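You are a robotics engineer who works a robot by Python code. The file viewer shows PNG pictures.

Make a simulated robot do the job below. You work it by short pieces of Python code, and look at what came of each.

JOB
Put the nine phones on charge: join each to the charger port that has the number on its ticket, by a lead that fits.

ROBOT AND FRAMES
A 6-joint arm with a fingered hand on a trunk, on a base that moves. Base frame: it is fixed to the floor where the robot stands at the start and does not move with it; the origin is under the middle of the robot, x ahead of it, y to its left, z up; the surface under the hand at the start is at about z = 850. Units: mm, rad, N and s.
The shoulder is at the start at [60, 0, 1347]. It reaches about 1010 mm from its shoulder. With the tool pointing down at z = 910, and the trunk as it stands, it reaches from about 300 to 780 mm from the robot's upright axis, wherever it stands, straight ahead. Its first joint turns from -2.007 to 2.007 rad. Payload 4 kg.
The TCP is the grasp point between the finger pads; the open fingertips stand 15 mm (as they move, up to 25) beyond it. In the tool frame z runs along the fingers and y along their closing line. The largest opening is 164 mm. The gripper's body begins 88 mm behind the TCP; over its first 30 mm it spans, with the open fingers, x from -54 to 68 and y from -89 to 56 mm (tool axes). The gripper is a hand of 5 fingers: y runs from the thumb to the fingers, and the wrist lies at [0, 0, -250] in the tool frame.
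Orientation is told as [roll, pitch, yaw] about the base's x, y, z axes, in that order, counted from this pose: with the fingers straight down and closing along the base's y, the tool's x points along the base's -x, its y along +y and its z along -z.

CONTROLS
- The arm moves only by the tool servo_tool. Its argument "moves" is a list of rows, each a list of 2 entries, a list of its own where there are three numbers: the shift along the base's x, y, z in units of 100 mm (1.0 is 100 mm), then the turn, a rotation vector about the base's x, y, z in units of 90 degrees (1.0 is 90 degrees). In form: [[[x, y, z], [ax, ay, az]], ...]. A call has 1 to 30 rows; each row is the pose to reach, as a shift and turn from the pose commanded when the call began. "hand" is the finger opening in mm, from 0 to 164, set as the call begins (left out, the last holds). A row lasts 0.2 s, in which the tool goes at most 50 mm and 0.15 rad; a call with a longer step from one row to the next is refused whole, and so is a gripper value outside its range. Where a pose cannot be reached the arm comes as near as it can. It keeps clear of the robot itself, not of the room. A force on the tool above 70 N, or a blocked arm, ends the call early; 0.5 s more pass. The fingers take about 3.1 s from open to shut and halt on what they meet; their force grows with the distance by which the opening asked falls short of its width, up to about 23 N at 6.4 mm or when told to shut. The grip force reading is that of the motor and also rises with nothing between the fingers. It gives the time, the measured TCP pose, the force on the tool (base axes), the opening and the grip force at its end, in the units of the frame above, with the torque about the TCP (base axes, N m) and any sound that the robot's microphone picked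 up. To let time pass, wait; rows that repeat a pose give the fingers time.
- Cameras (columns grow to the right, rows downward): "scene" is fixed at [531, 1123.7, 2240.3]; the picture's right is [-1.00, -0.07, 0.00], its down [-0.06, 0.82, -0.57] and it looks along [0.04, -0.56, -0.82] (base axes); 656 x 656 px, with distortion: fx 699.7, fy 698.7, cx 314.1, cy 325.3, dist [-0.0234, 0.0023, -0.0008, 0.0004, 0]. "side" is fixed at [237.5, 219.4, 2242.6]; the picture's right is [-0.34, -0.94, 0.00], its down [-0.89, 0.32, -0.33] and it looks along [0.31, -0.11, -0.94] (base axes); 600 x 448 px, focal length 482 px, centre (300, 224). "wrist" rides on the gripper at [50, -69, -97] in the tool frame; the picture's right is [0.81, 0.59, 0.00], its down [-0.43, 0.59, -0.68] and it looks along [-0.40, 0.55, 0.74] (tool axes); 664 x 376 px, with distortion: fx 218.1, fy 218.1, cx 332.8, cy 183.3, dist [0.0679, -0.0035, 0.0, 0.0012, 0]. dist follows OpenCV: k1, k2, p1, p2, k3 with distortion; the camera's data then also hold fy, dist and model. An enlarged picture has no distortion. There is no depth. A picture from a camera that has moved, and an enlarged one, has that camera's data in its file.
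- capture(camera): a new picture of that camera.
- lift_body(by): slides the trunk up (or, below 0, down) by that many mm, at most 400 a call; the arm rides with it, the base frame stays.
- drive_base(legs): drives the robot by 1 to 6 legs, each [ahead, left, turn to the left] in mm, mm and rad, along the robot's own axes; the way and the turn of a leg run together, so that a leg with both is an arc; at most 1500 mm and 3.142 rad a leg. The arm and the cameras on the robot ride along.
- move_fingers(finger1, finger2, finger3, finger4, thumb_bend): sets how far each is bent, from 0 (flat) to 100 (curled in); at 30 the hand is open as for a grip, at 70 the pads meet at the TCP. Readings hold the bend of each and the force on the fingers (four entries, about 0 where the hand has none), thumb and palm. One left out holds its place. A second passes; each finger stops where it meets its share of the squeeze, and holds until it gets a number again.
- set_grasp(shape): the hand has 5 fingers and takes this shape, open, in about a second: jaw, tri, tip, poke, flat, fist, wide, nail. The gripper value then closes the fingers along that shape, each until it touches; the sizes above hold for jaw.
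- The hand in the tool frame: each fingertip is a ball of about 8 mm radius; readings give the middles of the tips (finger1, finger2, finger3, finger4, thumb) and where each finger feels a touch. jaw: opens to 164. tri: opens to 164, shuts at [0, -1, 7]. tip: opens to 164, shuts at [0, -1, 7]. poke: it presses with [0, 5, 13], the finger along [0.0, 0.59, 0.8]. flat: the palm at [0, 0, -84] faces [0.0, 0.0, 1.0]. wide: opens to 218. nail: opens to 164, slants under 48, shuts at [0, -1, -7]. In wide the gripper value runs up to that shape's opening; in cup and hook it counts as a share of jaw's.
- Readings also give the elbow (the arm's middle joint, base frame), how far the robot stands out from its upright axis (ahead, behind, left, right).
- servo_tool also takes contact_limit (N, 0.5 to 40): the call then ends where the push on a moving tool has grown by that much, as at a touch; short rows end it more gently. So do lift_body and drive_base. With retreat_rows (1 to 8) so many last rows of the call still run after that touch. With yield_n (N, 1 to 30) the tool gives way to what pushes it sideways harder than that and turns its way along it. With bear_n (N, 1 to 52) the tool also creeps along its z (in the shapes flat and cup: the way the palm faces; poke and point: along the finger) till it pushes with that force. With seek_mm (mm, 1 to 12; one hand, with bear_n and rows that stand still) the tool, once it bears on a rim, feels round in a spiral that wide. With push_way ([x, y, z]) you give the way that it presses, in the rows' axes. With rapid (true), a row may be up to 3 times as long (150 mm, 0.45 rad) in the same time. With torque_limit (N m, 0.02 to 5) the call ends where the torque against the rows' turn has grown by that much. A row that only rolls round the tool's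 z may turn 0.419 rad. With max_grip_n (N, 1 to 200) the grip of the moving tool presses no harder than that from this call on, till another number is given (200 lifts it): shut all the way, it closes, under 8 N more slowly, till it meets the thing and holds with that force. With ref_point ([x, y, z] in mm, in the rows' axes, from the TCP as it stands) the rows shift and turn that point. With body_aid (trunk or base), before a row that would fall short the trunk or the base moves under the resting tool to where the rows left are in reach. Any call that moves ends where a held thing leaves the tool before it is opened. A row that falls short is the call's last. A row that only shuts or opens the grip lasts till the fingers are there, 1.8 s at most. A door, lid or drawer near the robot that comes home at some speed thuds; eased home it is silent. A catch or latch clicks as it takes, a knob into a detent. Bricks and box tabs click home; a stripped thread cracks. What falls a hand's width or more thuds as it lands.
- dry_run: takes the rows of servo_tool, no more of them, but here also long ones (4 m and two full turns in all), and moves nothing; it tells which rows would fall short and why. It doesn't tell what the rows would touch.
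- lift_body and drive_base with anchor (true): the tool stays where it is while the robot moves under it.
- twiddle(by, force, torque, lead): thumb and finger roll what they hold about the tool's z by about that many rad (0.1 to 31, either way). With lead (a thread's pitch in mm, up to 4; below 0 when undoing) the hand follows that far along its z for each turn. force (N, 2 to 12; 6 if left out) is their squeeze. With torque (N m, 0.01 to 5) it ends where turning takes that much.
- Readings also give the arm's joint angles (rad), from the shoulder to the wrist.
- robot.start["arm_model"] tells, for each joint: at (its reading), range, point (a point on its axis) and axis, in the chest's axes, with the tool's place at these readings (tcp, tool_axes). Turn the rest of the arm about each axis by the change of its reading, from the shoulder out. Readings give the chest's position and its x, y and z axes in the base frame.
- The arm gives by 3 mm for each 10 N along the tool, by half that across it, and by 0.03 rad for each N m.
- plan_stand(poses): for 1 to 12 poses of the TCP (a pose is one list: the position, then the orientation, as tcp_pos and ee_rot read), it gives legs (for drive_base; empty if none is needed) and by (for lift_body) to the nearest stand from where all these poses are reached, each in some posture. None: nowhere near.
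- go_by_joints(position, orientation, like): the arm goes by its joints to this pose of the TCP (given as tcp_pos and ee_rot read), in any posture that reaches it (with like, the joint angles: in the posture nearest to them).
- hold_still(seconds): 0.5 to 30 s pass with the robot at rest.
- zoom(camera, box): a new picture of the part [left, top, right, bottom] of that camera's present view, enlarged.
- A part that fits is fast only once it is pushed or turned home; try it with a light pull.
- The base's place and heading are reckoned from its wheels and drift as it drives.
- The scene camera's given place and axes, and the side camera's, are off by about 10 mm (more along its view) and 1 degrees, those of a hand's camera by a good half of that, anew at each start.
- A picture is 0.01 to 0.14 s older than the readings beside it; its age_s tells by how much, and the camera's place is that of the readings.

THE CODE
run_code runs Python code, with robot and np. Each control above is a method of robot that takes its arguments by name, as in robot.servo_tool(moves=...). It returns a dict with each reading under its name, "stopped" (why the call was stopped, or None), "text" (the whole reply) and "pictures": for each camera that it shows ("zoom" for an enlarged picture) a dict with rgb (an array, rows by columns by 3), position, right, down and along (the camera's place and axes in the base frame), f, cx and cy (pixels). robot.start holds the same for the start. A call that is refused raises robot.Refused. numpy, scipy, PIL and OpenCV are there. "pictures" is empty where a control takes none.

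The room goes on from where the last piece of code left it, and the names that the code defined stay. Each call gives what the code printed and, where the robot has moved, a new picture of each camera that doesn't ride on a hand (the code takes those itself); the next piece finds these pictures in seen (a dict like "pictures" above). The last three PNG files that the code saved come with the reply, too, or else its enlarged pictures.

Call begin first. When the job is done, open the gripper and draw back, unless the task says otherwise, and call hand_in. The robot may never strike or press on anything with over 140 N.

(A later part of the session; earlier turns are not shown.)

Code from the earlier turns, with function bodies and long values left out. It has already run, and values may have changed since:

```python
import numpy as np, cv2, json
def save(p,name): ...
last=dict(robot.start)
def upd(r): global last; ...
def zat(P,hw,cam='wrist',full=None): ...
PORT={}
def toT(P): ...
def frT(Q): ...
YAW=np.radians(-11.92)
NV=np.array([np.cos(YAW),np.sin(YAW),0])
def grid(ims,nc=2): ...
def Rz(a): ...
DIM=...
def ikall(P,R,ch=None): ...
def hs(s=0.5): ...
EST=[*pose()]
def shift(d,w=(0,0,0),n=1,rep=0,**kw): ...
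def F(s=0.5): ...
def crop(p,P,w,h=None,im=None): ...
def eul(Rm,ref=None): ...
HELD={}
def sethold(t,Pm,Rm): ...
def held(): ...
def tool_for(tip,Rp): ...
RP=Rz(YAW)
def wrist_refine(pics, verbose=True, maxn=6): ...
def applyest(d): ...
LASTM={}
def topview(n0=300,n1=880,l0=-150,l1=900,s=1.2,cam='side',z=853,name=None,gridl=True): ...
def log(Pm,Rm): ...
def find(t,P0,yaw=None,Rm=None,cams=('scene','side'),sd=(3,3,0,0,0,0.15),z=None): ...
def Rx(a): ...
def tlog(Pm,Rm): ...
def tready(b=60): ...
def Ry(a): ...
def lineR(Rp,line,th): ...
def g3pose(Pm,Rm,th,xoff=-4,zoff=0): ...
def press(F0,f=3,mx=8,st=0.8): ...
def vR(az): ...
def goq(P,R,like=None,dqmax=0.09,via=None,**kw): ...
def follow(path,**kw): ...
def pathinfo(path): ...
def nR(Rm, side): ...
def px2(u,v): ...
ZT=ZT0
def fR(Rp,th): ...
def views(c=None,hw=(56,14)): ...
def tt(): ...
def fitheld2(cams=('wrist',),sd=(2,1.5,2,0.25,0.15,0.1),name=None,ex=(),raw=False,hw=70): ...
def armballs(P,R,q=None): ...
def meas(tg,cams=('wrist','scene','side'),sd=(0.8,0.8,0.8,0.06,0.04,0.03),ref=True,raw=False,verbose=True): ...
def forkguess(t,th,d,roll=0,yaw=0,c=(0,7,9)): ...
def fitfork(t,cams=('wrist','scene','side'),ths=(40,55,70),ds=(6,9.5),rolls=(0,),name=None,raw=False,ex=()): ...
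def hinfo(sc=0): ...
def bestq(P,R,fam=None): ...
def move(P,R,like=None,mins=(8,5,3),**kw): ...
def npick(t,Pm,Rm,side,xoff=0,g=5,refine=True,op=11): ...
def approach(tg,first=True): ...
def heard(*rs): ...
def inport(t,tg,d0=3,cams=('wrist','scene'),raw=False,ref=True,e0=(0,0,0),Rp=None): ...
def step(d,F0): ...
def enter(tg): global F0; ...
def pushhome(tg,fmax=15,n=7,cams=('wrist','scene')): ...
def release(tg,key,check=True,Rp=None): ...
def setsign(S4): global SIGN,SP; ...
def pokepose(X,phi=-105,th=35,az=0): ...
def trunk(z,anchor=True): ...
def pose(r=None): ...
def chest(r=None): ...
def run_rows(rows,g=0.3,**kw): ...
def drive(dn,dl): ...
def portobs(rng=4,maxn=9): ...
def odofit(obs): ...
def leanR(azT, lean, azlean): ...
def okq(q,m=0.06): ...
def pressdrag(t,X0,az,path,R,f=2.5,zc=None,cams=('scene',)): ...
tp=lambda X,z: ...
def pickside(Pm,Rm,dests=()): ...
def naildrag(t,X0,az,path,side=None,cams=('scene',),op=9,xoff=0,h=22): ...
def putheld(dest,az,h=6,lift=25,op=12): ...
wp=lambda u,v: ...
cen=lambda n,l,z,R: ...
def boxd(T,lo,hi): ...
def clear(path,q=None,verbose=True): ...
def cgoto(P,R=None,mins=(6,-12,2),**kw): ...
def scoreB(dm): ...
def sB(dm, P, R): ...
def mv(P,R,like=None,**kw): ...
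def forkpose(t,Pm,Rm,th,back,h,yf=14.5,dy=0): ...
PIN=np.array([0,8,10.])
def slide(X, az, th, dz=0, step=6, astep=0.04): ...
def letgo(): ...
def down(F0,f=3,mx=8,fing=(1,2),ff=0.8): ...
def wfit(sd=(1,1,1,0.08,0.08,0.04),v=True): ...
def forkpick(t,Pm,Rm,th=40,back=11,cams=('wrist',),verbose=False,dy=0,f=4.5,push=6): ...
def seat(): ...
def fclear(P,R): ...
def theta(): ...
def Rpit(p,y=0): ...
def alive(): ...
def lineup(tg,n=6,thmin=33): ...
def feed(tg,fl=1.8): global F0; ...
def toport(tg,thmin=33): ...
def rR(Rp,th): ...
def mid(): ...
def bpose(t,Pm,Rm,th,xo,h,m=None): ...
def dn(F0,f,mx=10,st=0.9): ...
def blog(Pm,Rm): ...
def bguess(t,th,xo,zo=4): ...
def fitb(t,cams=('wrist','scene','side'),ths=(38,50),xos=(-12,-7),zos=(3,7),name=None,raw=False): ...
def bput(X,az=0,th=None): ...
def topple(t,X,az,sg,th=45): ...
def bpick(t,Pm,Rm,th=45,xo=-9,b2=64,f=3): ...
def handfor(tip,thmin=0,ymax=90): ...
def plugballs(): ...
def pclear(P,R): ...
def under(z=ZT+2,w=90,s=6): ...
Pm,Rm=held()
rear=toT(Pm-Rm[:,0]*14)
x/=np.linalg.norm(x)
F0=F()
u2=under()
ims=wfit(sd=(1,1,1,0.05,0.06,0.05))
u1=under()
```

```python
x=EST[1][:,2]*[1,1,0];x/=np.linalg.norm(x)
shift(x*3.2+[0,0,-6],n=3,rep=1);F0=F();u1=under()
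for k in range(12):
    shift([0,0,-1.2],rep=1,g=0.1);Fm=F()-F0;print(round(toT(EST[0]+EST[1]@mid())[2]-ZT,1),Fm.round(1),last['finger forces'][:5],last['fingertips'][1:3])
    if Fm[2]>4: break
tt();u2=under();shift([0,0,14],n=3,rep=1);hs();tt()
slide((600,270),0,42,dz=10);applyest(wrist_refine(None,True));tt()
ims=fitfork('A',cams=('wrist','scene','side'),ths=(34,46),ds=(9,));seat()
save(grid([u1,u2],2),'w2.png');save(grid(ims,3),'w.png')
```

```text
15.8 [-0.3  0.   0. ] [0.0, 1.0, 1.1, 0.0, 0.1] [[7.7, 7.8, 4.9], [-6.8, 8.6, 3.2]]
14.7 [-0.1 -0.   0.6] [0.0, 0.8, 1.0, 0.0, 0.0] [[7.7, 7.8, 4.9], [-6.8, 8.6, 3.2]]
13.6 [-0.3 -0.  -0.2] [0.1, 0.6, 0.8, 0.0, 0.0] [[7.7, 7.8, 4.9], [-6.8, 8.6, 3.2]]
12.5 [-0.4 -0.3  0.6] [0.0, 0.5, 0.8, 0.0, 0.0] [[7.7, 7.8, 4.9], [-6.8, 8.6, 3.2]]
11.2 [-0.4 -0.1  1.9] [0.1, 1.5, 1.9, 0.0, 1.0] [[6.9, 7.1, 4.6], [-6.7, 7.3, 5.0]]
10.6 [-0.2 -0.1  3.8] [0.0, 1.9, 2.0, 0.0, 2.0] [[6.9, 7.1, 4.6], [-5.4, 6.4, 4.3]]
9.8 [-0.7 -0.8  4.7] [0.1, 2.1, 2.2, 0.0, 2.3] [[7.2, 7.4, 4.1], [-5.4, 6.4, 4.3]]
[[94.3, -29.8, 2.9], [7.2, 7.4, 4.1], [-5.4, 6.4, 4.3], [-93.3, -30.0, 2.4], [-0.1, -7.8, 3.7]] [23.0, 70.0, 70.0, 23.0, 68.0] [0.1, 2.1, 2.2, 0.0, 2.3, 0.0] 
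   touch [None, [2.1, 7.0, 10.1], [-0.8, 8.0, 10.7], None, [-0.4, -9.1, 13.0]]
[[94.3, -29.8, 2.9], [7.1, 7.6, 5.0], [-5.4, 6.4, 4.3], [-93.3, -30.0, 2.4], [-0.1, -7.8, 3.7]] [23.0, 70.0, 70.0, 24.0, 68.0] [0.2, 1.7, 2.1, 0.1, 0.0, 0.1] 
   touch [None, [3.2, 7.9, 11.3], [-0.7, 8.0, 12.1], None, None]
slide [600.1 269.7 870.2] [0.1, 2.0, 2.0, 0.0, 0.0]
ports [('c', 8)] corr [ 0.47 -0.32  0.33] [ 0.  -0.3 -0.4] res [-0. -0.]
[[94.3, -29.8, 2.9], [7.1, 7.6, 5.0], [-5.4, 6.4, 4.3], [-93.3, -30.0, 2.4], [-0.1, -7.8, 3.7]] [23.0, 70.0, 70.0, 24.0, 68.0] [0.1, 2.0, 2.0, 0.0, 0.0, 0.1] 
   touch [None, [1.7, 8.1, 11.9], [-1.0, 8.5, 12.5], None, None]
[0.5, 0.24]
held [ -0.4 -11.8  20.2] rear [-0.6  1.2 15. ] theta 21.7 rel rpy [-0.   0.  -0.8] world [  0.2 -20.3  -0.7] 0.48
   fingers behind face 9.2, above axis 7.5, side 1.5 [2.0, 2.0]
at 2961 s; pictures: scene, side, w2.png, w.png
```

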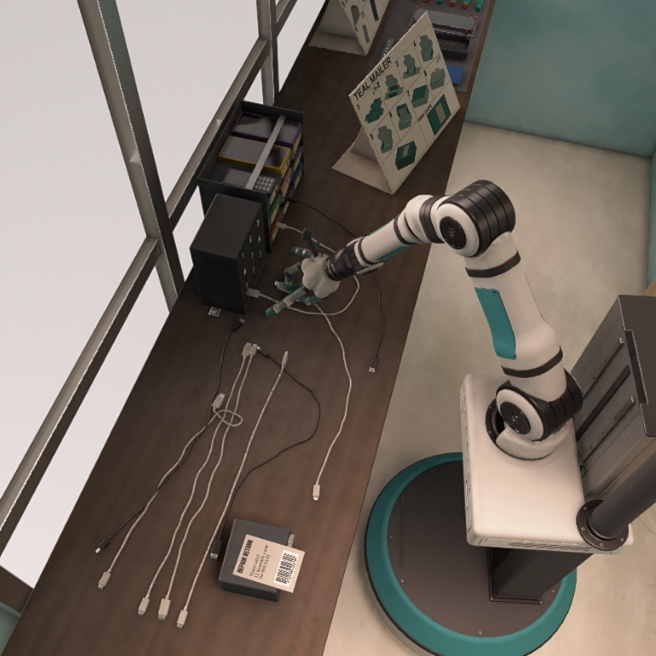

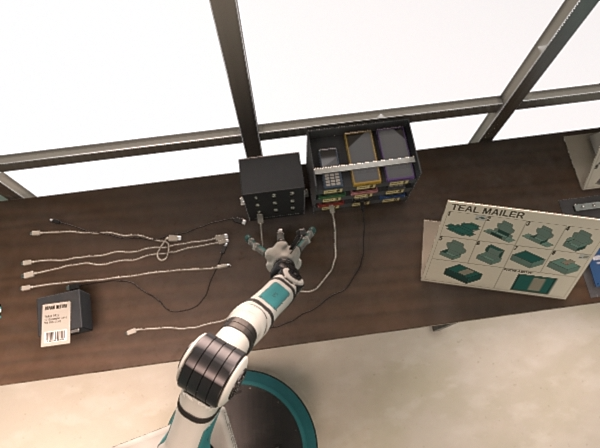

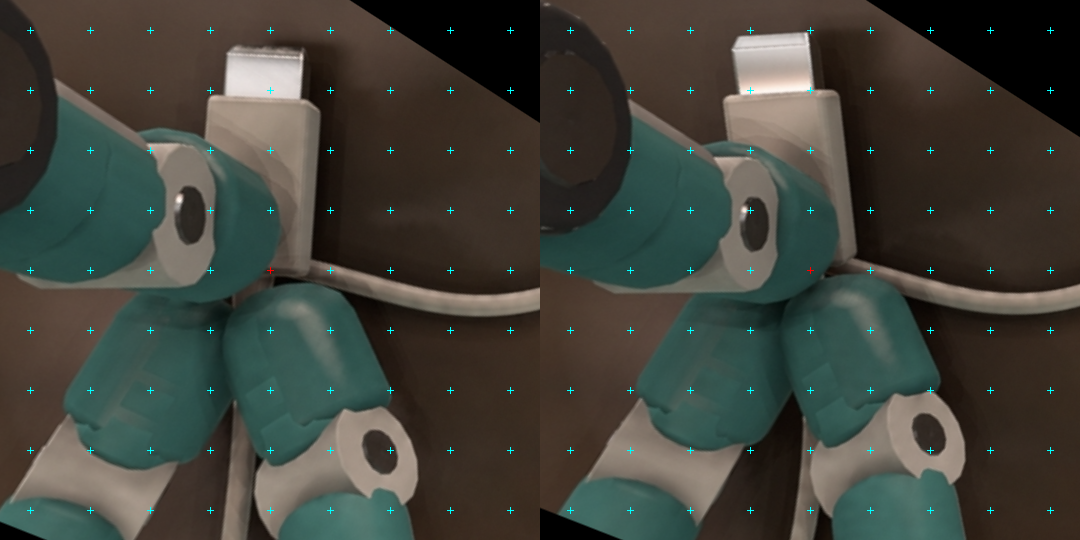

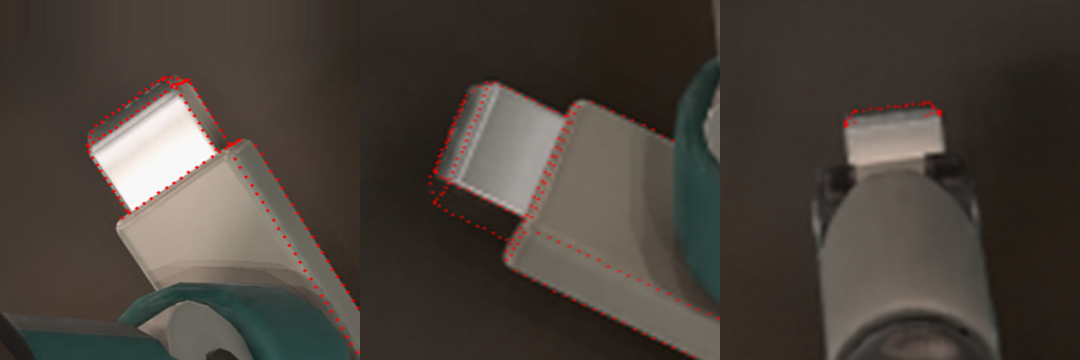

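```python
def shake(n=3):
    Pm,Rm=held();c=Pm+Rm[:,0]*14;z0=zat(c,56);R0=EST[1].copy();P0=EST[0].copy()
    for k in range(n):
        shift(frT([0,3,2]),rep=1);shift(frT([2,-2,-1]),rep=1);shift(frT([-2,-1,-1]),rep=1)
    hs();z1=zat(held()[0]+held()[1][:,0]*14,56)
    a=crop(z0,c,200);b=crop(z1,held()[0]+held()[1][:,0]*14,200)
    g=lambda x:cv2.cvtColor(x,cv2.COLOR_RGB2GRAY).astype(np.float32)
    sh,rs=cv2.phaseCorrelate(g(a),g(b),cv2.createHanningWindow(g(a).shape[::-1],cv2.CV_32F))
    mm=np.array(sh)*np.linalg.norm(c-z0['position'])/z0['f'];print('shake: moved',mm.round(2),round(rs,2),last['finger forces'][1:3],last['bend'],last['fingertips'][1:3],last['finger_force'],last['grip_width'])
    return np.linalg.norm(mm),[a,b]
d,i1=shake()
Pm,Rm,ims=letgo();print(last['bend'])
Pm,Rm=forkpick('A',Pm,Rm,th=42,push=5,f=3,verbose=True);print(last['bend'],last['finger_force'],last['grip_width'])
shift([0,0,12],n=3,rep=1);hs();tt();print(last['finger_force'],last['grip_width'])
applyest(wrist_refine(None,True));ims=fitfork('A',cams=('wrist','scene','side'),ths=(36,50),ds=(9,));seat()
d,i2=shake()
save(grid(ims,3),'w.png');save(grid(i1+i2,4),'w2.png')
```

```text
shake: moved [-0.07  0.03] 0.96 [1.9, 2.0] [23.0, 70.0, 70.0, 24.0, 68.0] [[7.1, 7.6, 5.0], [-5.4, 6.4, 4.3]] 5.2 11.1
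find A [622.56 267.72 854.  ] [ 0.   0.  -8.1] 0.5
[0.0, 65.0, 65.0, 0.0, 65.0]
find A [622.92 266.5  854.  ] [ 0.   0.  -8.2] 0.51
b [66.0, 65.0, 65.0] f [1.2, 1.6, 0.1] tips [[-20.6, -10.2, 4.6], [-21.7, 9.4, 5.0], [2.1, -0.9, 25.7]] touch [[-24.1, -10.2, -4.1], [-23.8, 8.9, -4.9], None] F [-0.8 -0.2  3. ]
b [67.0, 67.0, 66.0] f [1.7, 3.9, 0.0] tips [[-19.2, -9.2, 2.7], [-19.3, 8.5, 3.6], [2.0, -0.8, 21.2]] touch [[-22.3, -9.1, -6.1], [-23.4, 8.7, -4.9], None] F [-1.6 -0.1  5.6]
b [68.0, 68.0, 67.0] f [2.6, 3.7, 0.0] tips [[-19.3, -9.2, 4.3], [-18.6, 7.3, 4.6], [-0.4, -0.1, 19.1]] touch [[-20.5, -5.4, -4.8], [-20.3, 5.3, -3.7], None] F [-0.4  0.4  4.7]
b [69.0, 69.0, 69.0] f [5.6, 4.3, 0.0] tips [[-16.9, -7.3, 3.8], [-17.0, 6.9, 3.8], [-2.5, -0.3, 16.1]] touch [[-17.3, -4.9, -3.6], [-17.2, 4.4, -3.3], None] F [1.7 0.4 5.1]
[0.0, 69.0, 69.0, 0.0, 69.0] 0.1 5.7
[[112.7, -36.6, -10.8], [6.4, 7.3, 6.4], [-6.6, 8.2, 5.9], [-112.1, -36.5, -9.8], [-0.1, -11.1, 6.4]] [0.0, 69.0, 69.0, 0.0, 69.0] [0.1, 2.1, 1.7, 0.0, 0.0, 0.1] 
   touch [None, [2.3, 10.4, 13.5], [-1.8, 10.3, 13.6], None, None]
0.1 5.6
ports [('c', 8)] corr [ 0.14 -0.41 -0.07] [ 0.1  0.1 -0.4] res [ 0. -0.]
[0.5, 0.49]
held [ 0.5 -7.9 24.6] rear [-0.4  4.3 17.8] theta 29.2 rel rpy [ 0.3  0.  -3.4] world [  1.  -12.9 -12.1] 0.5
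   fingers behind face 8.7, above axis 8.5, side 0.7 [2.1, 1.7]
shake: moved [ 2.85 -1.74] 0.17 [0.8, 0.6] [0.0, 68.0, 69.0, 0.0, 69.0] [[5.9, 9.4, 6.9], [-6.4, 8.3, 5.8]] 0.0 5.7
at 3011 s; pictures: scene, side, w.png, w2.png
```

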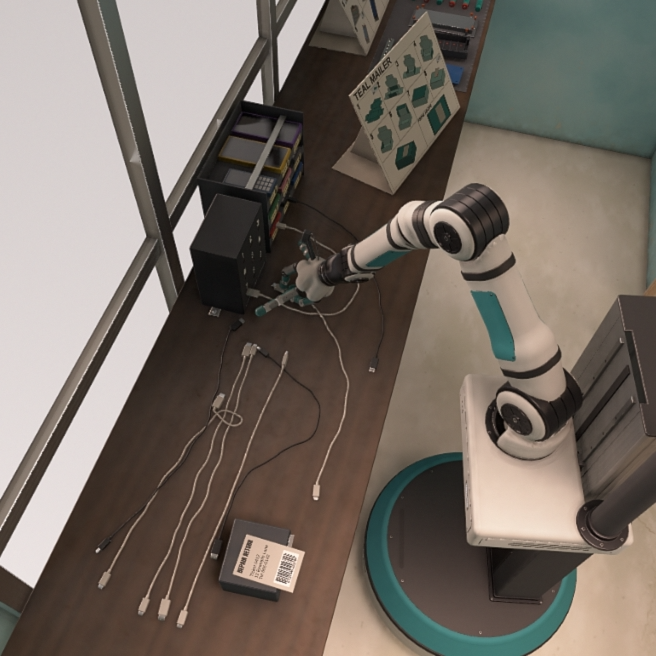

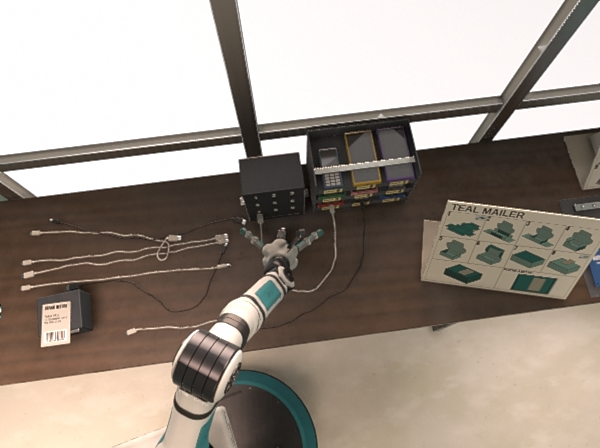

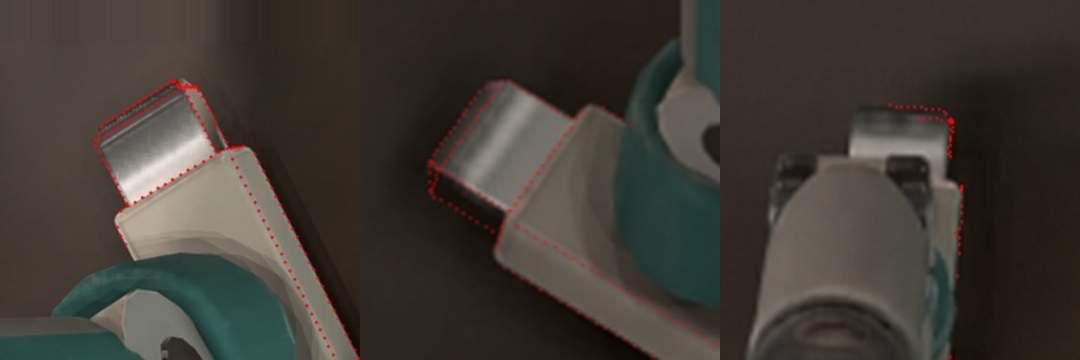

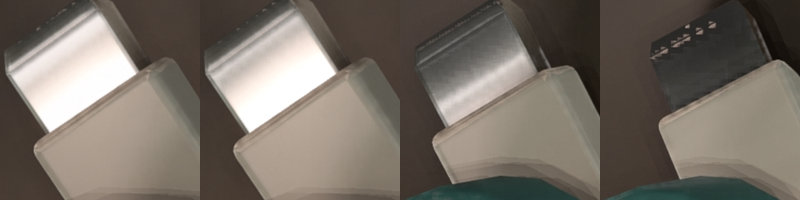

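```python
def st(): print('   ',last['bend'],last['fingertips'][1:3],last['fingertips'][4],last['finger forces'][1:3],last['finger_force'],last['grip_width'])
def forkpick(t,Pm,Rm,th=42,back=11,cams=('wrist',),verbose=False,dy=0,f=3,push=5,g=5,ws=(15,11,0)):
    shift([0,0,0],rep=0,hand=19,max_grip_n=5)
    P,R=forkpose(t,Pm,Rm,th,back,24,dy=dy);cgoto(P,R,step=20);hs()
    Pm,Rm,ims=find(t,Pm,Rm=Rm,cams=cams,sd=(2,2,0,0,0,0.05));LASTM['pick']=ims
    P,R=forkpose(t,Pm,Rm,th,back,11,dy=dy);cgoto(P,R,step=8,g=0.2);F0=F()
    down(F0,f=1.5,mx=10,ff=0.5)
    if push: shift(Rm[:,0]*push+[0,0,0.7],n=3,rep=1,g=0.1);Pm=Pm+Rm[:,0]*max(0,push-4);hs()
    for w in ws:
        shift([0,0,-0.8],rep=1,hand=w,g=0.1,max_grip_n=g);hs();down(F0,f,4,ff=99)
        if verbose or w==ws[-1]: log(Pm,Rm);st()
    sethold(t,Pm+Rm[:,0]*3,Rm);return Pm,Rm
Pm,Rm,ims=letgo()
Pm,Rm=forkpick('A',Pm,Rm,verbose=True,g=3,dy=3)
shift([0,0,12],n=3,rep=1);hs();st()
applyest(wrist_refine(None,True));ims=fitfork('A',cams=('wrist','scene','side'),ths=(36,50),ds=(9,));seat()
d,i2=shake()
save(grid(ims,3),'w.png');save(grid(i2,2),'w2.png')
```

```text
find A [631.68 262.35 854.  ] [  0.    0.  -13.1] 0.5
find A [631.97 262.06 854.  ] [  0.    0.  -13.3] 0.56
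b [67.0, 67.0, 66.0] f [2.4, 2.5, 0.1] tips [[-18.5, -9.0, 3.1], [-19.4, 8.9, 3.4], [1.5, 1.1, 20.5]] touch [[-20.4, -9.0, -5.5], [-21.3, 8.4, -5.3], None] F [-1.7  0.4  3.8]
    [7.0, 67.0, 67.0, 0.0, 66.0] [[9.4, 12.1, 6.0], [-8.5, 12.0, 5.8]] [0.3, -14.7, 6.8] [2.4, 2.5] 0.0 15.3
b [69.0, 70.0, 67.0] f [2.3, 1.9, 0.1] tips [[-16.7, -7.4, 3.5], [-17.0, 9.4, 4.1], [-2.7, 1.9, 16.7]] touch [[-17.0, -5.3, -3.7], [-16.8, 5.7, -2.8], None] F [ 0.2 -0.9  3.2]
    [17.0, 69.0, 70.0, 16.0, 67.0] [[8.0, 8.6, 4.9], [-8.8, 7.8, 4.9]] [-0.7, -11.0, 4.9] [2.3, 1.9] 2.8 13.4
b [70.0, 70.0, 67.0] f [2.7, 3.1, 0.0] tips [[-15.3, -6.8, 4.1], [-17.2, 8.4, 4.0], [-2.6, 1.9, 16.1]] touch [[-16.6, -4.4, -3.4], [-17.1, 7.2, -4.3], None] F [-0.2  0.5  4.7]
    [17.0, 70.0, 70.0, 16.0, 67.0] [[7.4, 6.7, 4.9], [-7.8, 7.7, 4.3]] [-0.7, -11.0, 4.9] [2.7, 3.1] 3.2 13.4
    [17.0, 69.0, 69.0, 16.0, 67.0] [[7.6, 10.1, 6.2], [-8.4, 9.0, 6.5]] [-0.2, -12.3, 4.9] [0.6, 0.6] 2.8 13.3
ports [('c', 8)] corr [ 0.45 -0.83  0.05] [ 0.2  0.  -0.6] res [ 0. -0.]
[0.33, 0.07]
held [ 0.2 -0.3 28.8] rear [ 0.1  7.3 17. ] theta 57.3 rel rpy [ 1.1  0.  -0.5] world [  1.2  15.3 -10.9] 0.41
   fingers behind face 10.2, above axis 3.8, side -0.5 [0.6, 0.6]
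shake: moved [ 0.69 -1.42] 0.21 [0.0, 0.0] [16.0, 68.0, 68.0, 16.0, 70.0] [[6.3, 5.2, 10.0], [-6.6, 3.6, 10.0]] 2.8 0.0
at 3063 s; pictures: scene, side, w.png, w2.png
```

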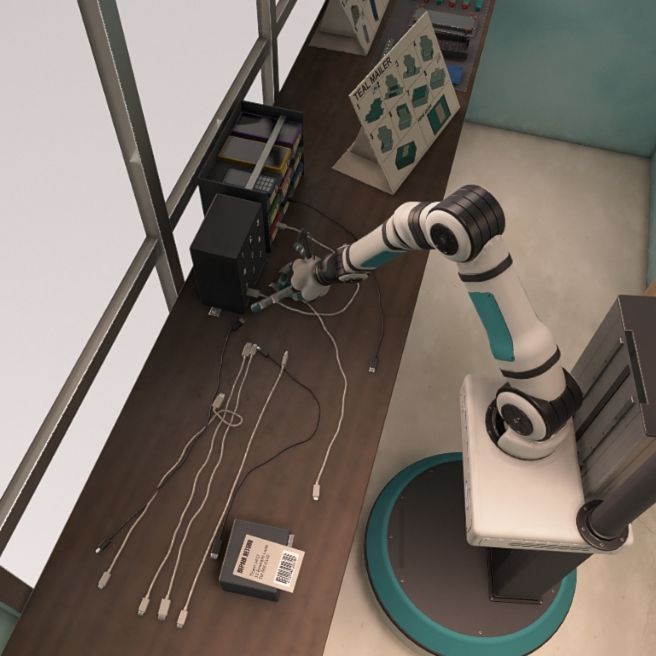

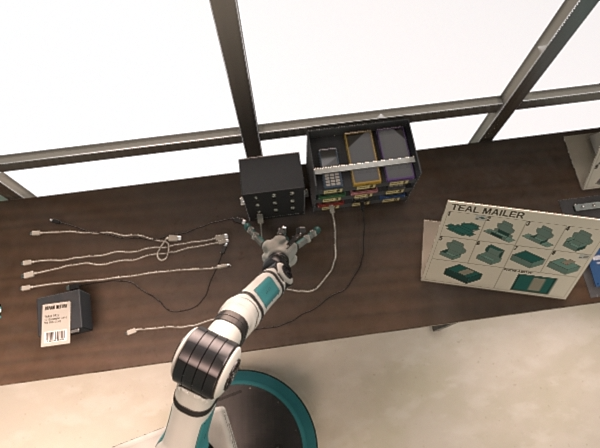

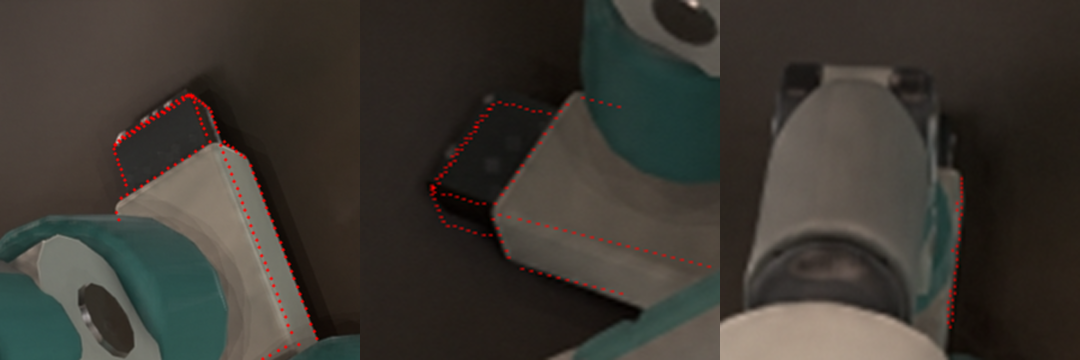

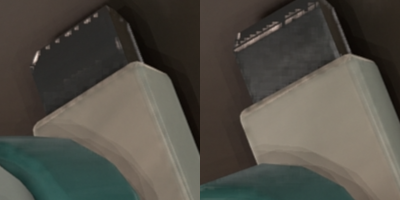

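```python
def forkpick(t,Pm,Rm,th=42,back=11,cams=('wrist',),verbose=False,dy=0,f=3,push=5,g=3,g2=5):
    shift([0,0,0],rep=0,hand=19,max_grip_n=5)
    P,R=forkpose(t,Pm,Rm,th,back,24,dy=dy);cgoto(P,R,step=20);hs()
    Pm,Rm,ims=find(t,Pm,Rm=Rm,cams=cams,sd=(2,2,0,0,0,0.05));LASTM['pick']=ims
    P,R=forkpose(t,Pm,Rm,th,back,11,dy=dy);cgoto(P,R,step=8,g=0.2);F0=F()
    down(F0,f=1.5,mx=10,ff=0.5)
    if push: shift(Rm[:,0]*push+[0,0,0.7],n=3,rep=1,g=0.1);Pm=Pm+Rm[:,0]*max(0,push-4);hs()
    for w in (15,11,6):
        shift([0,0,-0.8],rep=1,hand=w,g=0.1,max_grip_n=g);hs();down(F0,f,4,ff=99)
        if verbose: log(Pm,Rm);st()
    shift([0,0,0],rep=2,max_grip_n=g2);hs();log(Pm,Rm);st()
    sethold(t,Pm+Rm[:,0]*3,Rm);return Pm,Rm
HELD.clear();shift([0,0,8],rep=2,hand=19,max_grip_n=5);hs()
Pm,Rm,ims=find('A',Pm+NV*5,Rm=Rm,cams=('wrist',),sd=(5,4,0,0,0,0.2))
Pm,Rm=forkpick('A',Pm,Rm,verbose=True,dy=3)
shift([0,0,12],n=3,rep=1);hs();st();slide((610,270),0,42)
applyest(wrist_refine(None,True));ims=fitfork('A',cams=('wrist','scene','side'),ths=(36,50),ds=(9,));seat()
d,i2=shake()
save(grid(ims,3),'w.png');save(grid(i2,2),'w2.png')
```

```text
find A [638.62 260.91 854.  ] [  0.    0.  -15.1] 0.5
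find A [638.72 260.15 854.  ] [  0.    0.  -15.5] 0.56
b [67.0, 67.0, 67.0] f [2.0, 2.2, 0.0] tips [[-18.2, -8.4, 4.4], [-19.6, 9.7, 3.1], [1.8, 1.8, 21.1]] touch [[-20.4, -7.9, -4.2], [-20.8, 8.6, -5.0], None] F [-0.3  0.5  3.6]
    [0.0, 67.0, 67.0, 0.0, 67.0] [[8.5, 11.2, 5.8], [-9.6, 12.4, 6.5]] [-0.7, -15.2, 7.1] [2.0, 2.2] 0.2 13.8
b [68.0, 68.0, 68.0] f [2.9, 2.7, 0.0] tips [[-17.0, -7.3, 4.4], [-18.5, 7.7, 4.2], [-0.3, 1.4, 18.4]] touch [[-19.0, -6.1, -3.5], [-18.6, 6.4, -3.5], None] F [0.6 0.  4. ]
    [0.0, 68.0, 68.0, 0.0, 68.0] [[7.5, 9.6, 6.0], [-7.6, 10.3, 5.7]] [-0.3, -12.5, 7.1] [2.9, 2.7] 0.0 10.4
b [68.0, 68.0, 69.0] f [4.3, 3.4, 0.1] tips [[-15.6, -6.8, 3.0], [-17.1, 6.8, 3.9], [-1.1, 1.1, 16.7]] touch [[-16.6, -4.8, -3.1], [-18.4, 5.2, -3.8], None] F [-0.6 -0.4  4.8]
    [0.0, 68.0, 68.0, 0.0, 69.0] [[7.0, 9.0, 7.5], [-6.6, 9.0, 6.3]] [-0.1, -11.2, 7.3] [4.3, 3.4] 0.0 6.2
b [68.0, 68.0, 69.0] f [4.7, 4.7, 0.0] tips [[-15.4, -6.5, 3.3], [-16.2, 7.4, 3.7], [-1.0, 1.4, 17.0]] touch [[-17.0, -3.2, -2.7], [-17.2, 5.5, -2.4], None] F [-0.1 -1.   5.4]
    [0.0, 68.0, 68.0, 0.0, 69.0] [[7.0, 9.0, 7.5], [-6.9, 8.8, 7.2]] [-0.1, -11.2, 7.3] [4.7, 4.7] 0.1 5.8
    [0.0, 69.0, 69.0, 0.0, 68.0] [[6.0, 9.7, 7.2], [-5.7, 8.7, 7.0]] [-0.1, -11.2, 7.3] [4.0, 3.9] 0.1 5.8
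slide [609.7 269.8 867.7] [0.0, 3.9, 3.4, 0.0, 0.0]
ports [('c', 8)] corr [-0.03 -1.03 -0.64] [ 0.3  0.5 -0.8] res [ 0. -0.]
[0.51, 0.39]
held [-0.3 -6.6 23.2] rear [-0.4  6.  16.9] theta 26.4 rel rpy [ 0.9  0.  -0.8] world [  1.1 -15.3  -1.1] 0.52
   fingers behind face 7.8, above axis 8.2, side 1.1 [3.9, 3.4]
shake: moved [ 0.05 -0.05] 0.07 [2.0, 2.4] [0.0, 69.0, 69.0, 0.0, 69.0] [[6.3, 9.9, 5.6], [-5.7, 9.1, 5.4]] 0.1 6.2
at 3097 s; pictures: scene, side, w.png, w2.png
```

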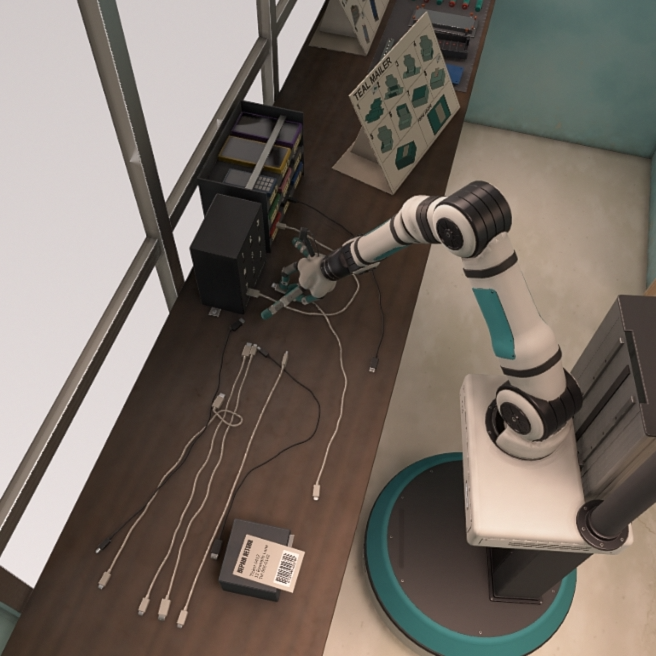

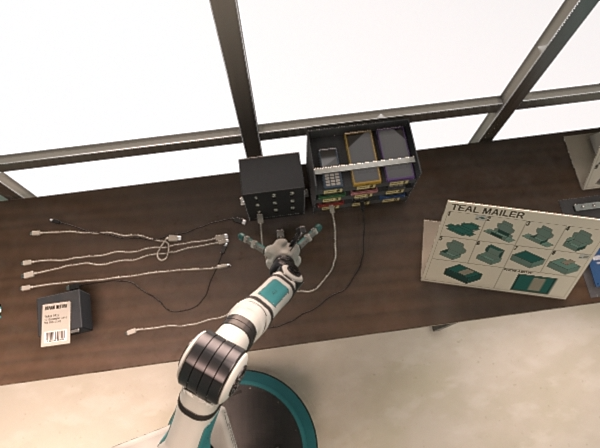

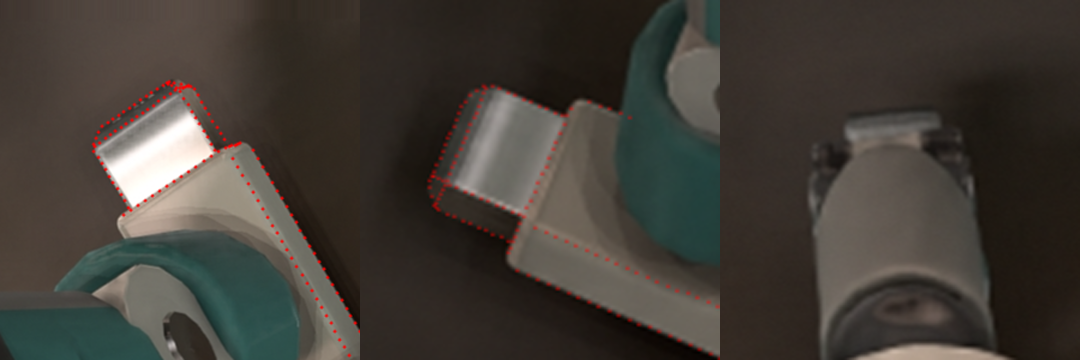

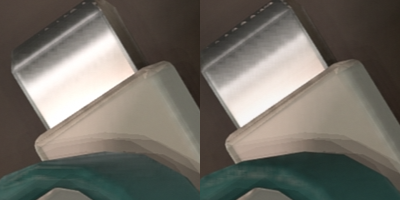

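```python
def stalled(): return last['finger_force']>2
def forkpick(t,Pm,Rm,th=33,back=11,cams=('wrist',),verbose=False,dy=0,f=4,push=4,g=5,tries=3):
  for k in range(tries):
    shift([0,0,0],rep=0 if k==0 else 2,hand=19,max_grip_n=5)
    if k: shift([0,0,13],n=2,rep=0)
    P,R=forkpose(t,Pm,Rm,th,back,24,dy=dy);cgoto(P,R,step=20);hs()
    Pm,Rm,ims=find(t,Pm,Rm=Rm,cams=cams,sd=(2.5,2,0,0,0,0.08));LASTM['pick']=ims
    P,R=forkpose(t,Pm,Rm,th,back,11,dy=dy);cgoto(P,R,step=8,g=0.2);F0=F()
    down(F0,f=1.5,mx=10,ff=0.5)
    if push: shift(Rm[:,0]*push+[0,0,0.7],n=3,rep=1,g=0.1);Pm=Pm+Rm[:,0]*max(0,push-4);hs()
    for w in (15,11,6):
        shift([0,0,-0.8 if w>6 and not stalled() else -0.3],rep=1,hand=w,g=0.1,max_grip_n=g);hs()
        if not stalled(): down(F0,f,4,ff=99)
        if verbose or w==6: log(Pm,Rm);st()
    Pm=Pm+Rm[:,0]*3
    if stalled(): break
    th-=2;f+=1.5
  sethold(t,Pm,Rm);return Pm,Rm
Pm,Rm,ims=letgo()
Pm,Rm=forkpick('A',Pm,Rm,verbose=True)
shift([0,0,12],n=3,rep=1);hs();st();slide((610,270),0,40,dz=5)
applyest(wrist_refine(None,True));ims=fitfork('A',cams=('wrist','scene','side'),ths=(30,45),ds=(9,));seat()
d,i2=shake()
save(grid(ims,3),'w.png');save(grid(i2,2),'w2.png')
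```

```text
find A [632.89 269.91 854.  ] [ 0.   0.  -5.6] 0.43
find A [632.8  270.04 854.  ] [ 0.   0.  -5.6] 0.53
b [67.0, 67.0, 67.0] f [2.8, 2.8, 0.0] tips [[-19.8, -9.6, 2.8], [-18.9, 9.6, 4.0], [3.7, 0.9, 17.2]] touch [[-20.3, -6.9, -4.9], [-20.7, 6.3, -4.3], None] F [0.6 0.2 5.7]
    [0.0, 67.0, 67.0, 0.0, 67.0] [[9.7, 12.3, 6.3], [-9.5, 10.8, 5.8]] [-0.7, -15.3, 7.2] [2.8, 2.8] 0.1 14.1
b [69.0, 69.0, 67.0] f [1.8, 1.1, 0.0] tips [[-17.7, -8.0, 4.8], [-18.0, 8.0, 4.7], [-4.0, 0.2, 15.3]] touch [[-18.9, -4.4, -0.1], [-17.4, 2.9, 0.9], None] F [-1.   0.2  1. ]
    [23.0, 69.0, 69.0, 23.0, 67.0] [[8.1, 8.8, 5.1], [-7.9, 9.1, 5.0]] [-0.1, -8.4, 3.8] [1.8, 1.1] 5.3 13.2
b [70.0, 70.0, 67.0] f [2.7, 1.8, 0.0] tips [[-17.2, -7.6, 5.3], [-17.3, 8.2, 4.6], [-3.9, 0.2, 14.9]] touch [[-19.2, -6.0, -1.4], [-17.6, 3.9, 0.2], None] F [-0.7 -0.3  2.6]
    [23.0, 70.0, 70.0, 24.0, 67.0] [[7.7, 8.0, 4.6], [-8.1, 8.5, 5.2]] [-0.1, -8.4, 3.8] [2.7, 1.8] 5.1 13.2
    [23.0, 69.0, 70.0, 24.0, 67.0] [[8.1, 9.3, 4.8], [-7.4, 7.8, 4.0]] [-0.1, -8.4, 3.8] [0.9, 0.8] 4.9 13.2
slide [610.  269.6 871.7] [0.0, 0.9, 0.9, 0.0, 0.0]
ports [('c', 8)] corr [ 0.14 -0.53 -0.13] [ 0.1  0.2 -0.5] res [ 0. -0.]
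[0.46, 0.2]
held [ 1.5 -2.9 27. ] rear [ 0.1  6.4 16.7] theta 48.0 rel rpy [ 4.1  0.  -5.6] world [ 3.3  7.9 -5.8] 0.49
   fingers behind face 10.5, above axis 6.7, side 0.8 [0.9, 0.9]
shake: moved [-0.02 -0.1 ] 0.77 [1.0, 0.9] [23.0, 69.0, 70.0, 24.0, 67.0] [[8.1, 9.3, 4.8], [-7.4, 7.8, 4.0]] 5.1 13.2
at 3148 s; pictures: scene, side, w.png, w2.png
```

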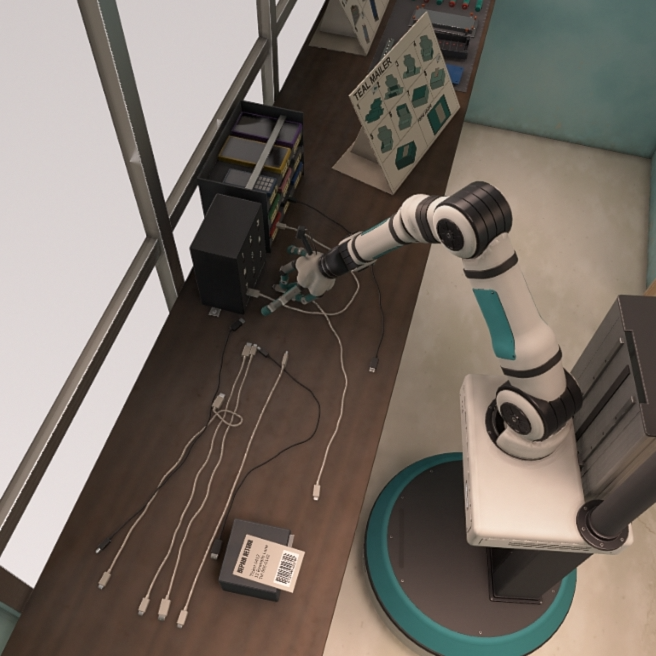

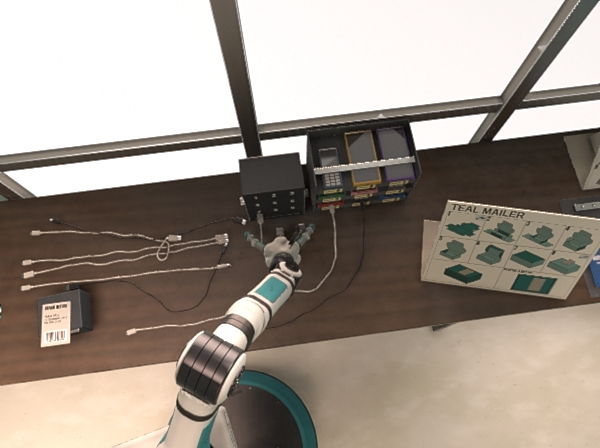

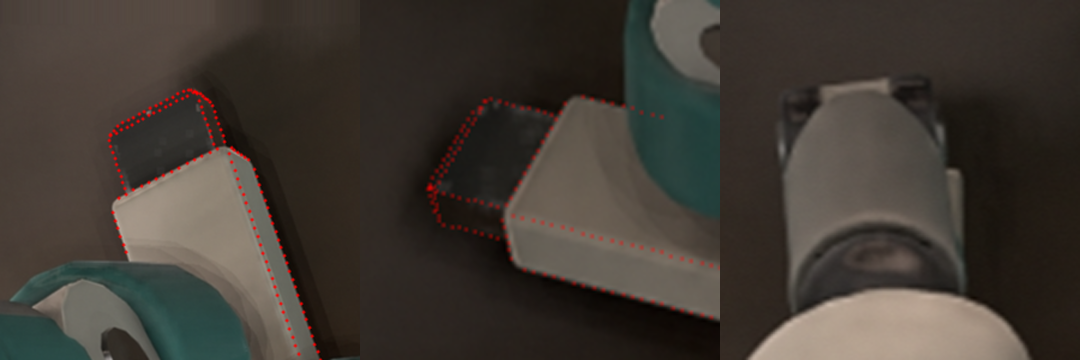

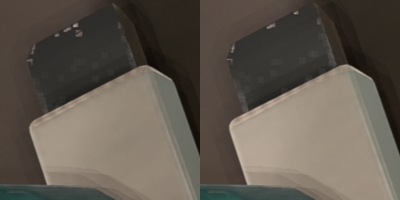

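```python
def handfor(tip,thmin=35,ymax=4):
    h=HELD['R'];th=theta();e=eul(fR(np.eye(3),th)@h,np.eye(3))
    yres=e[2]-np.clip(e[2],-ymax,ymax);Rp=Rpit(max(0,thmin-th),yres)
    if HELD['t']=='B': Rp=Rp@Rx(np.radians(e[0]))
    return tool_for(tip,Rp)+(Rp,)
def alive(): return LASTM['sc']>0.22 and max(last['finger forces'][1:3])>0.15 and stalled()
tg=PORT[8]
P,R,_=handfor(tg-50*NV);cgoto(P,R,step=8,astep=0.04)
ok,ims=toport(tg,35);print(ok);st()
if ok:
    ok,i2=pushhome(tg);print('home',ok);ims+=i2
save(grid(ims,2),'w.png')
```

```text
tip [-13.7   -1.28   2.44] rpy [ 1.4 -3.8 -3.1] sc 0.44 held [ 2.  -3.6 26.2]
held [ 2.  -3.6 26.2] rear [ 0.1  6.3 16.6] theta 44.2 rel rpy [ 5.  -0.  -7.5] world [ 1.4 -3.8 -3.1] 0
   fingers behind face 10.0, above axis 7.3, side 0.9 [1.0, 1.0]
tip [-4.15 -0.84  0.6 ] rpy [-0.2 -0.5 -3.5] sc 0.41 held [ 1.9 -3.7 26.2]
tip [-3.24 -0.12  0.44] rpy [ 0.5 -0.9 -3.4] sc 0.41 held [ 1.9 -3.6 26.3]
[3.2 0.  0. ] F [ 0.4  0.1 -0.1] [0.0, 1.1, 0.9, 0.0, 0.0] [] 
[1.3 0.  0. ] F [-0.4 -0.2 -0. ] [0.1, 1.1, 1.0, 0.0, 0.0] [] 
[1.3 0.  0. ] F [-1.2 -0.2  0.2] [0.1, 1.7, 1.5, 0.1, 0.0] [] 
[1.3 0.  0. ] F [-2.5 -0.  -0. ] [0.0, 2.9, 1.5, 0.0, 0.0] [] 
  in port: tip [ 1.5 -0.7 -0.6] rpy [-2.5  1.3 -3.5] 0.43 rear [-0.3  7.  15.8]
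True
    [23.0, 69.0, 70.0, 24.0, 68.0] [[6.3, 10.2, 5.7], [-8.3, 7.9, 5.0]] [-0.3, -7.8, 4.3] [2.9, 1.5] 4.9 11.7
[ 1.5 -1.1 -0. ] F [-2.8 -0.6  0. ] [0.0, 2.9, 1.4, 0.0, 0.0] [] 
[ 1.5 -1.1 -0. ] F [-4.3 -0.4  0.1] [0.0, 3.9, 2.2, 0.0, 0.1] [] 
  in port: tip [ 2.3 -0.4 -0.6] rpy [ 2.1 -0.4 -1.3] 0.38 rear [-0.5  8.7 16.1]
[ 1.5 -0.4  0.5] F [-6.4  0.2 -0.4] [0.0, 3.6, 4.1, 0.0, 0.0] [] 
[ 1.5 -0.4  0.5] F [-6.6  1.1 -0.2] [0.1, 2.2, 6.0, 0.0, 0.0] [] 
  in port: tip [ 3.2 -0.2 -0. ] rpy [-1.8 -1.9  0.6] 0.36 rear [-1.1 10.  16.8]
[1.5 0.2 0.9] F [-7.9  0.8 -0.2] [0.1, 3.4, 6.0, 0.1, 0.0] [] 
[1.5 0.2 0.9] F [-10.1   0.    0.4] [0.3, 4.3, 6.6, 0.0, 0.0] [] 
  in port: tip [ 4.8 -0.6 -0.6] rpy [-2.6 -2.   1.2] 0.35 rear [-1.3 11.8 17.2]
[1.5 0.4 1. ] F [-11.3  -0.5   0.4] [0.6, 5.8, 6.0, 0.0, 0.0] [] 
[1.5 0.4 1. ] F [-10.5  -0.8  -0.1] [1.6, 5.3, 4.4, 0.0, 0.0] [] 
  in port: tip [ 6.7 -0.1 -0. ] rpy [-2.2  1.  -0.8] 0.4 rear [-1.1 11.6 17.3]
[ 1.5 -0.2  0. ] F [-11.7  -0.6   0.1] [2.1, 4.5, 5.5, 0.0, 0.0] ['heard: snap'] 
  in port: tip [8.3 0.  0.1] rpy [1.3 1.4 0. ] 0.38 rear [-0.9 11.7 17.3]
home True
at 3201 s; pictures: scene, side, w.png
```

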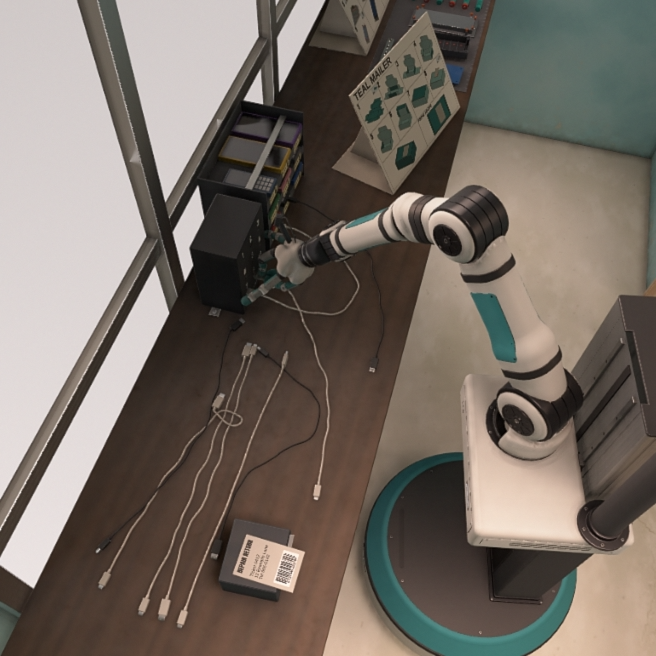

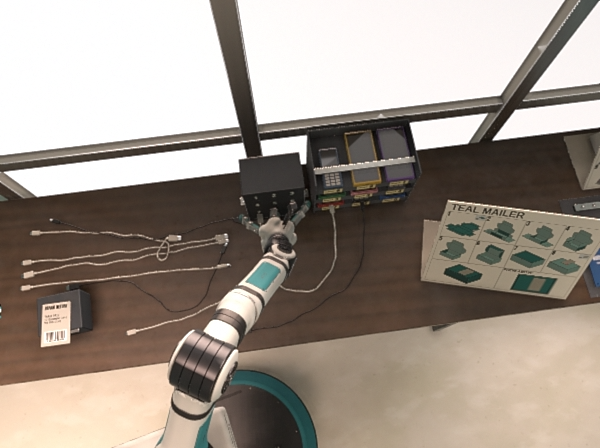

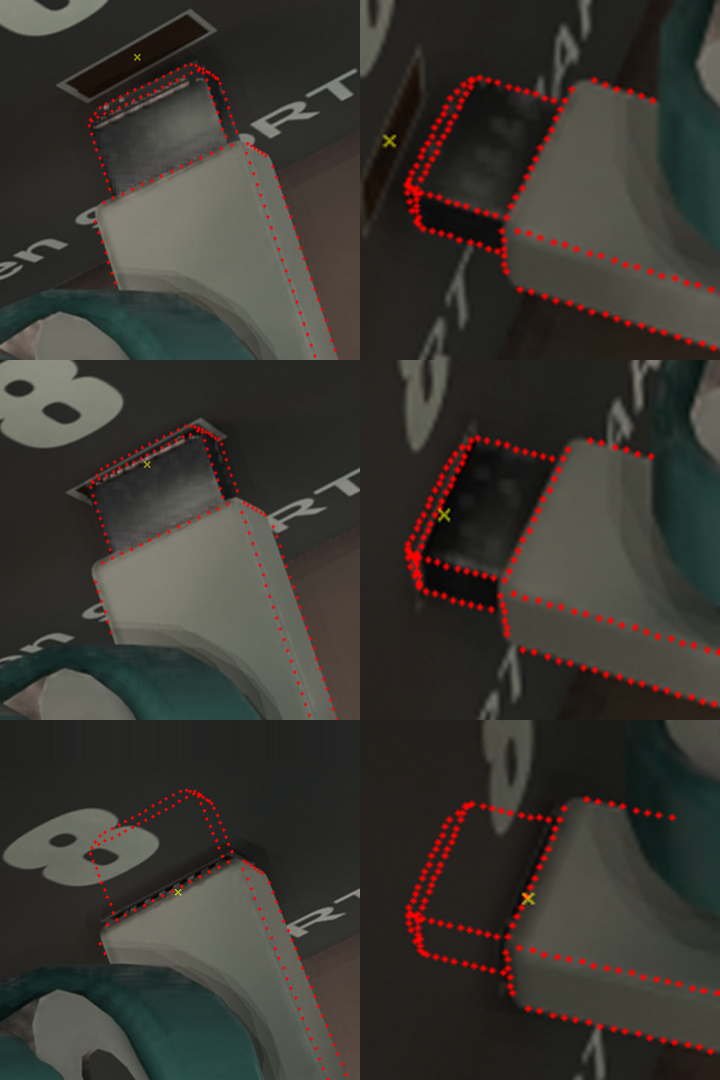

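```python
ims=release(tg,('c',8))
cgoto(frT([590,274,970]),fR(RP,42),step=20,mins=(6,-12,0));hs()
P,R=frT([563,470,930]),fR(RP@Rz(np.radians(-88)),33)
for q in ikall(P,R):
    pa=goq(P,R,like=q,plan=True);print(q.round(2));pathinfo(pa);clear(pa[::2]+pa[-1:])
save(grid(ims,2),'w.png');topview(300,760,150,1100,s=1.1,cam='scene',name='w2.png')
```

```text
in port: tip [ 9.3 -0.1 -0.1] rpy [ 0.3  0.  -0.7] 0.5 rear [-0.7 14.7 44.8]
[]
[ 0.11  0.54  0.    1.87 -0.74  0.94 -0.98]
16 n 563.0 645.0 l 275.0 470.0 z 930.0 969.0
clear sign/table/faces [260.  55.   9.] q [ 0.11  0.54  0.    1.87 -0.74  0.94 -0.98]
[ 0.11  0.54  0.    1.87  2.4  -0.94  2.16]
69 n 563.0 742.0 l 279.0 470.0 z 930.0 1100.0
clear sign/table/faces [260.  55. -12.] q [ 0.11  0.54  0.    1.87  2.4  -0.94  2.16]
at 3209 s; pictures: scene, side, w.png, w2.png
```

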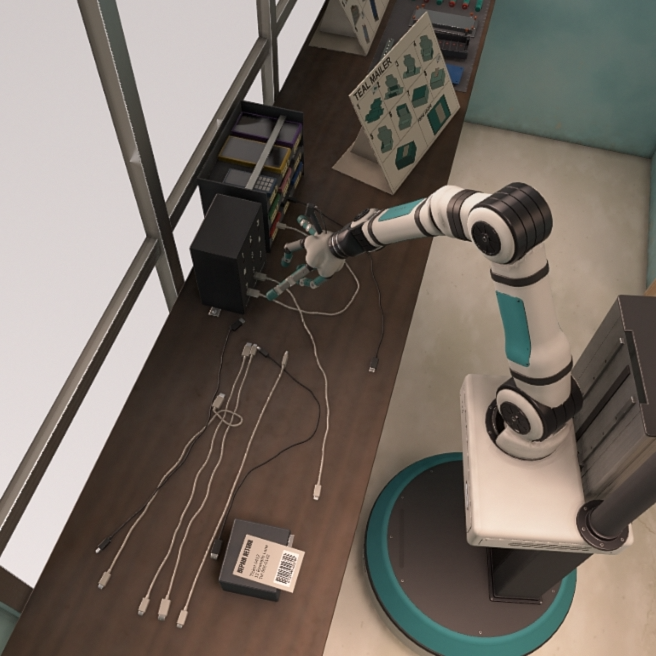

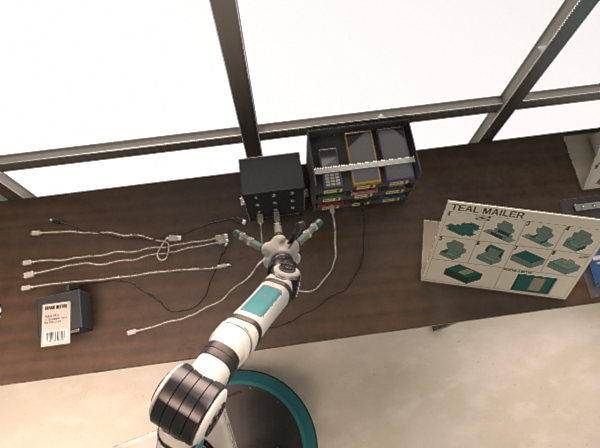

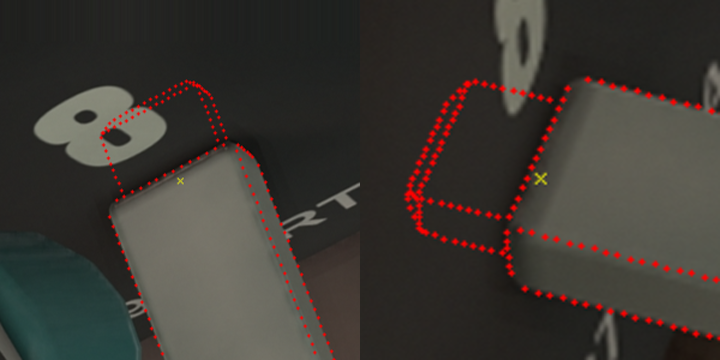

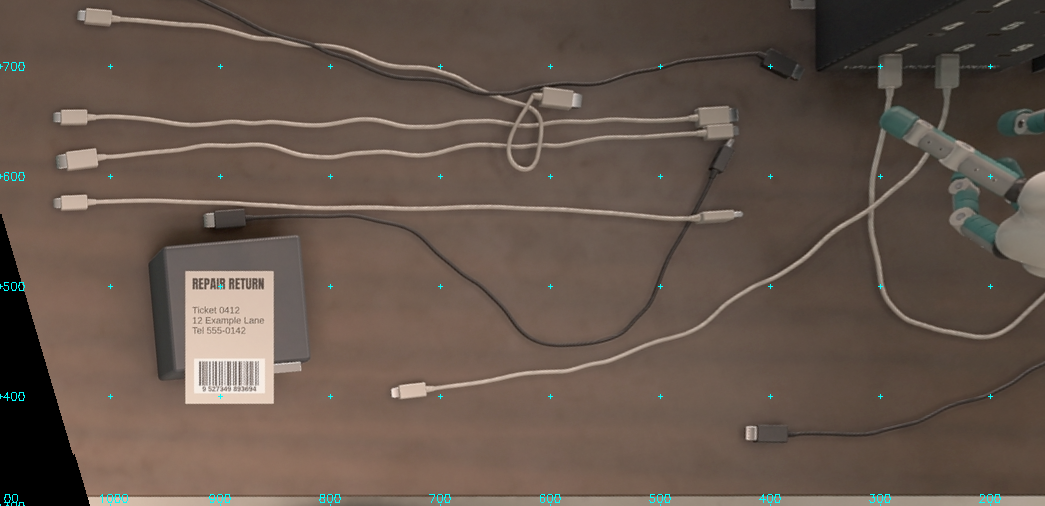

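```python
DIM['As']=dict(DIM['A'],W=8,H=16,w=4.5,h=12);DIM['Cs']=dict(DIM['C'],W=7,H=12.5,w=2.6,h=8.3)
mv(frT([520,330,1000]),fR(RP,30))
c,Rp=naildrag('As',(563,452),-87,[((560,420),-88),((556,385),-88)],cams=('scene','side'),op=9,h=16)
hs();upd(robot.set_grasp(shape='tri'));shift([0,0,0],rep=3,hand=45,max_grip_n=5)
P,R=forkpose('A',c,Rp,33,30,60);mv(P,R);hs()
Pm,Rm,ims=find('As',c,Rm=Rp,cams=('wrist',),sd=(4,4,0,0,0,0.15))
save(grid(ims,1),'w.png');topview(400,760,150,900,s=1.3,cam='scene',name='w2.png')
```

```text
find As [561.36 453.65 858.  ] [  0.    0.  -85.8] 0.51
find As [559.63 452.49 858.  ] [  0.    0.  -85.7] 0.5
down [561.75 452.39 850.56] [0.0, 0.0, 0.0, 0.0, 0.0, 0.0]
held 7.2 [0.0, 2.2, 3.5, 0.1, 4.4, 0.1] None
find As [555.25 382.41 858.  ] [  0.    0.  -87.2] 0.6
at 3249 s; pictures: scene, side, w.png, w2.png
```

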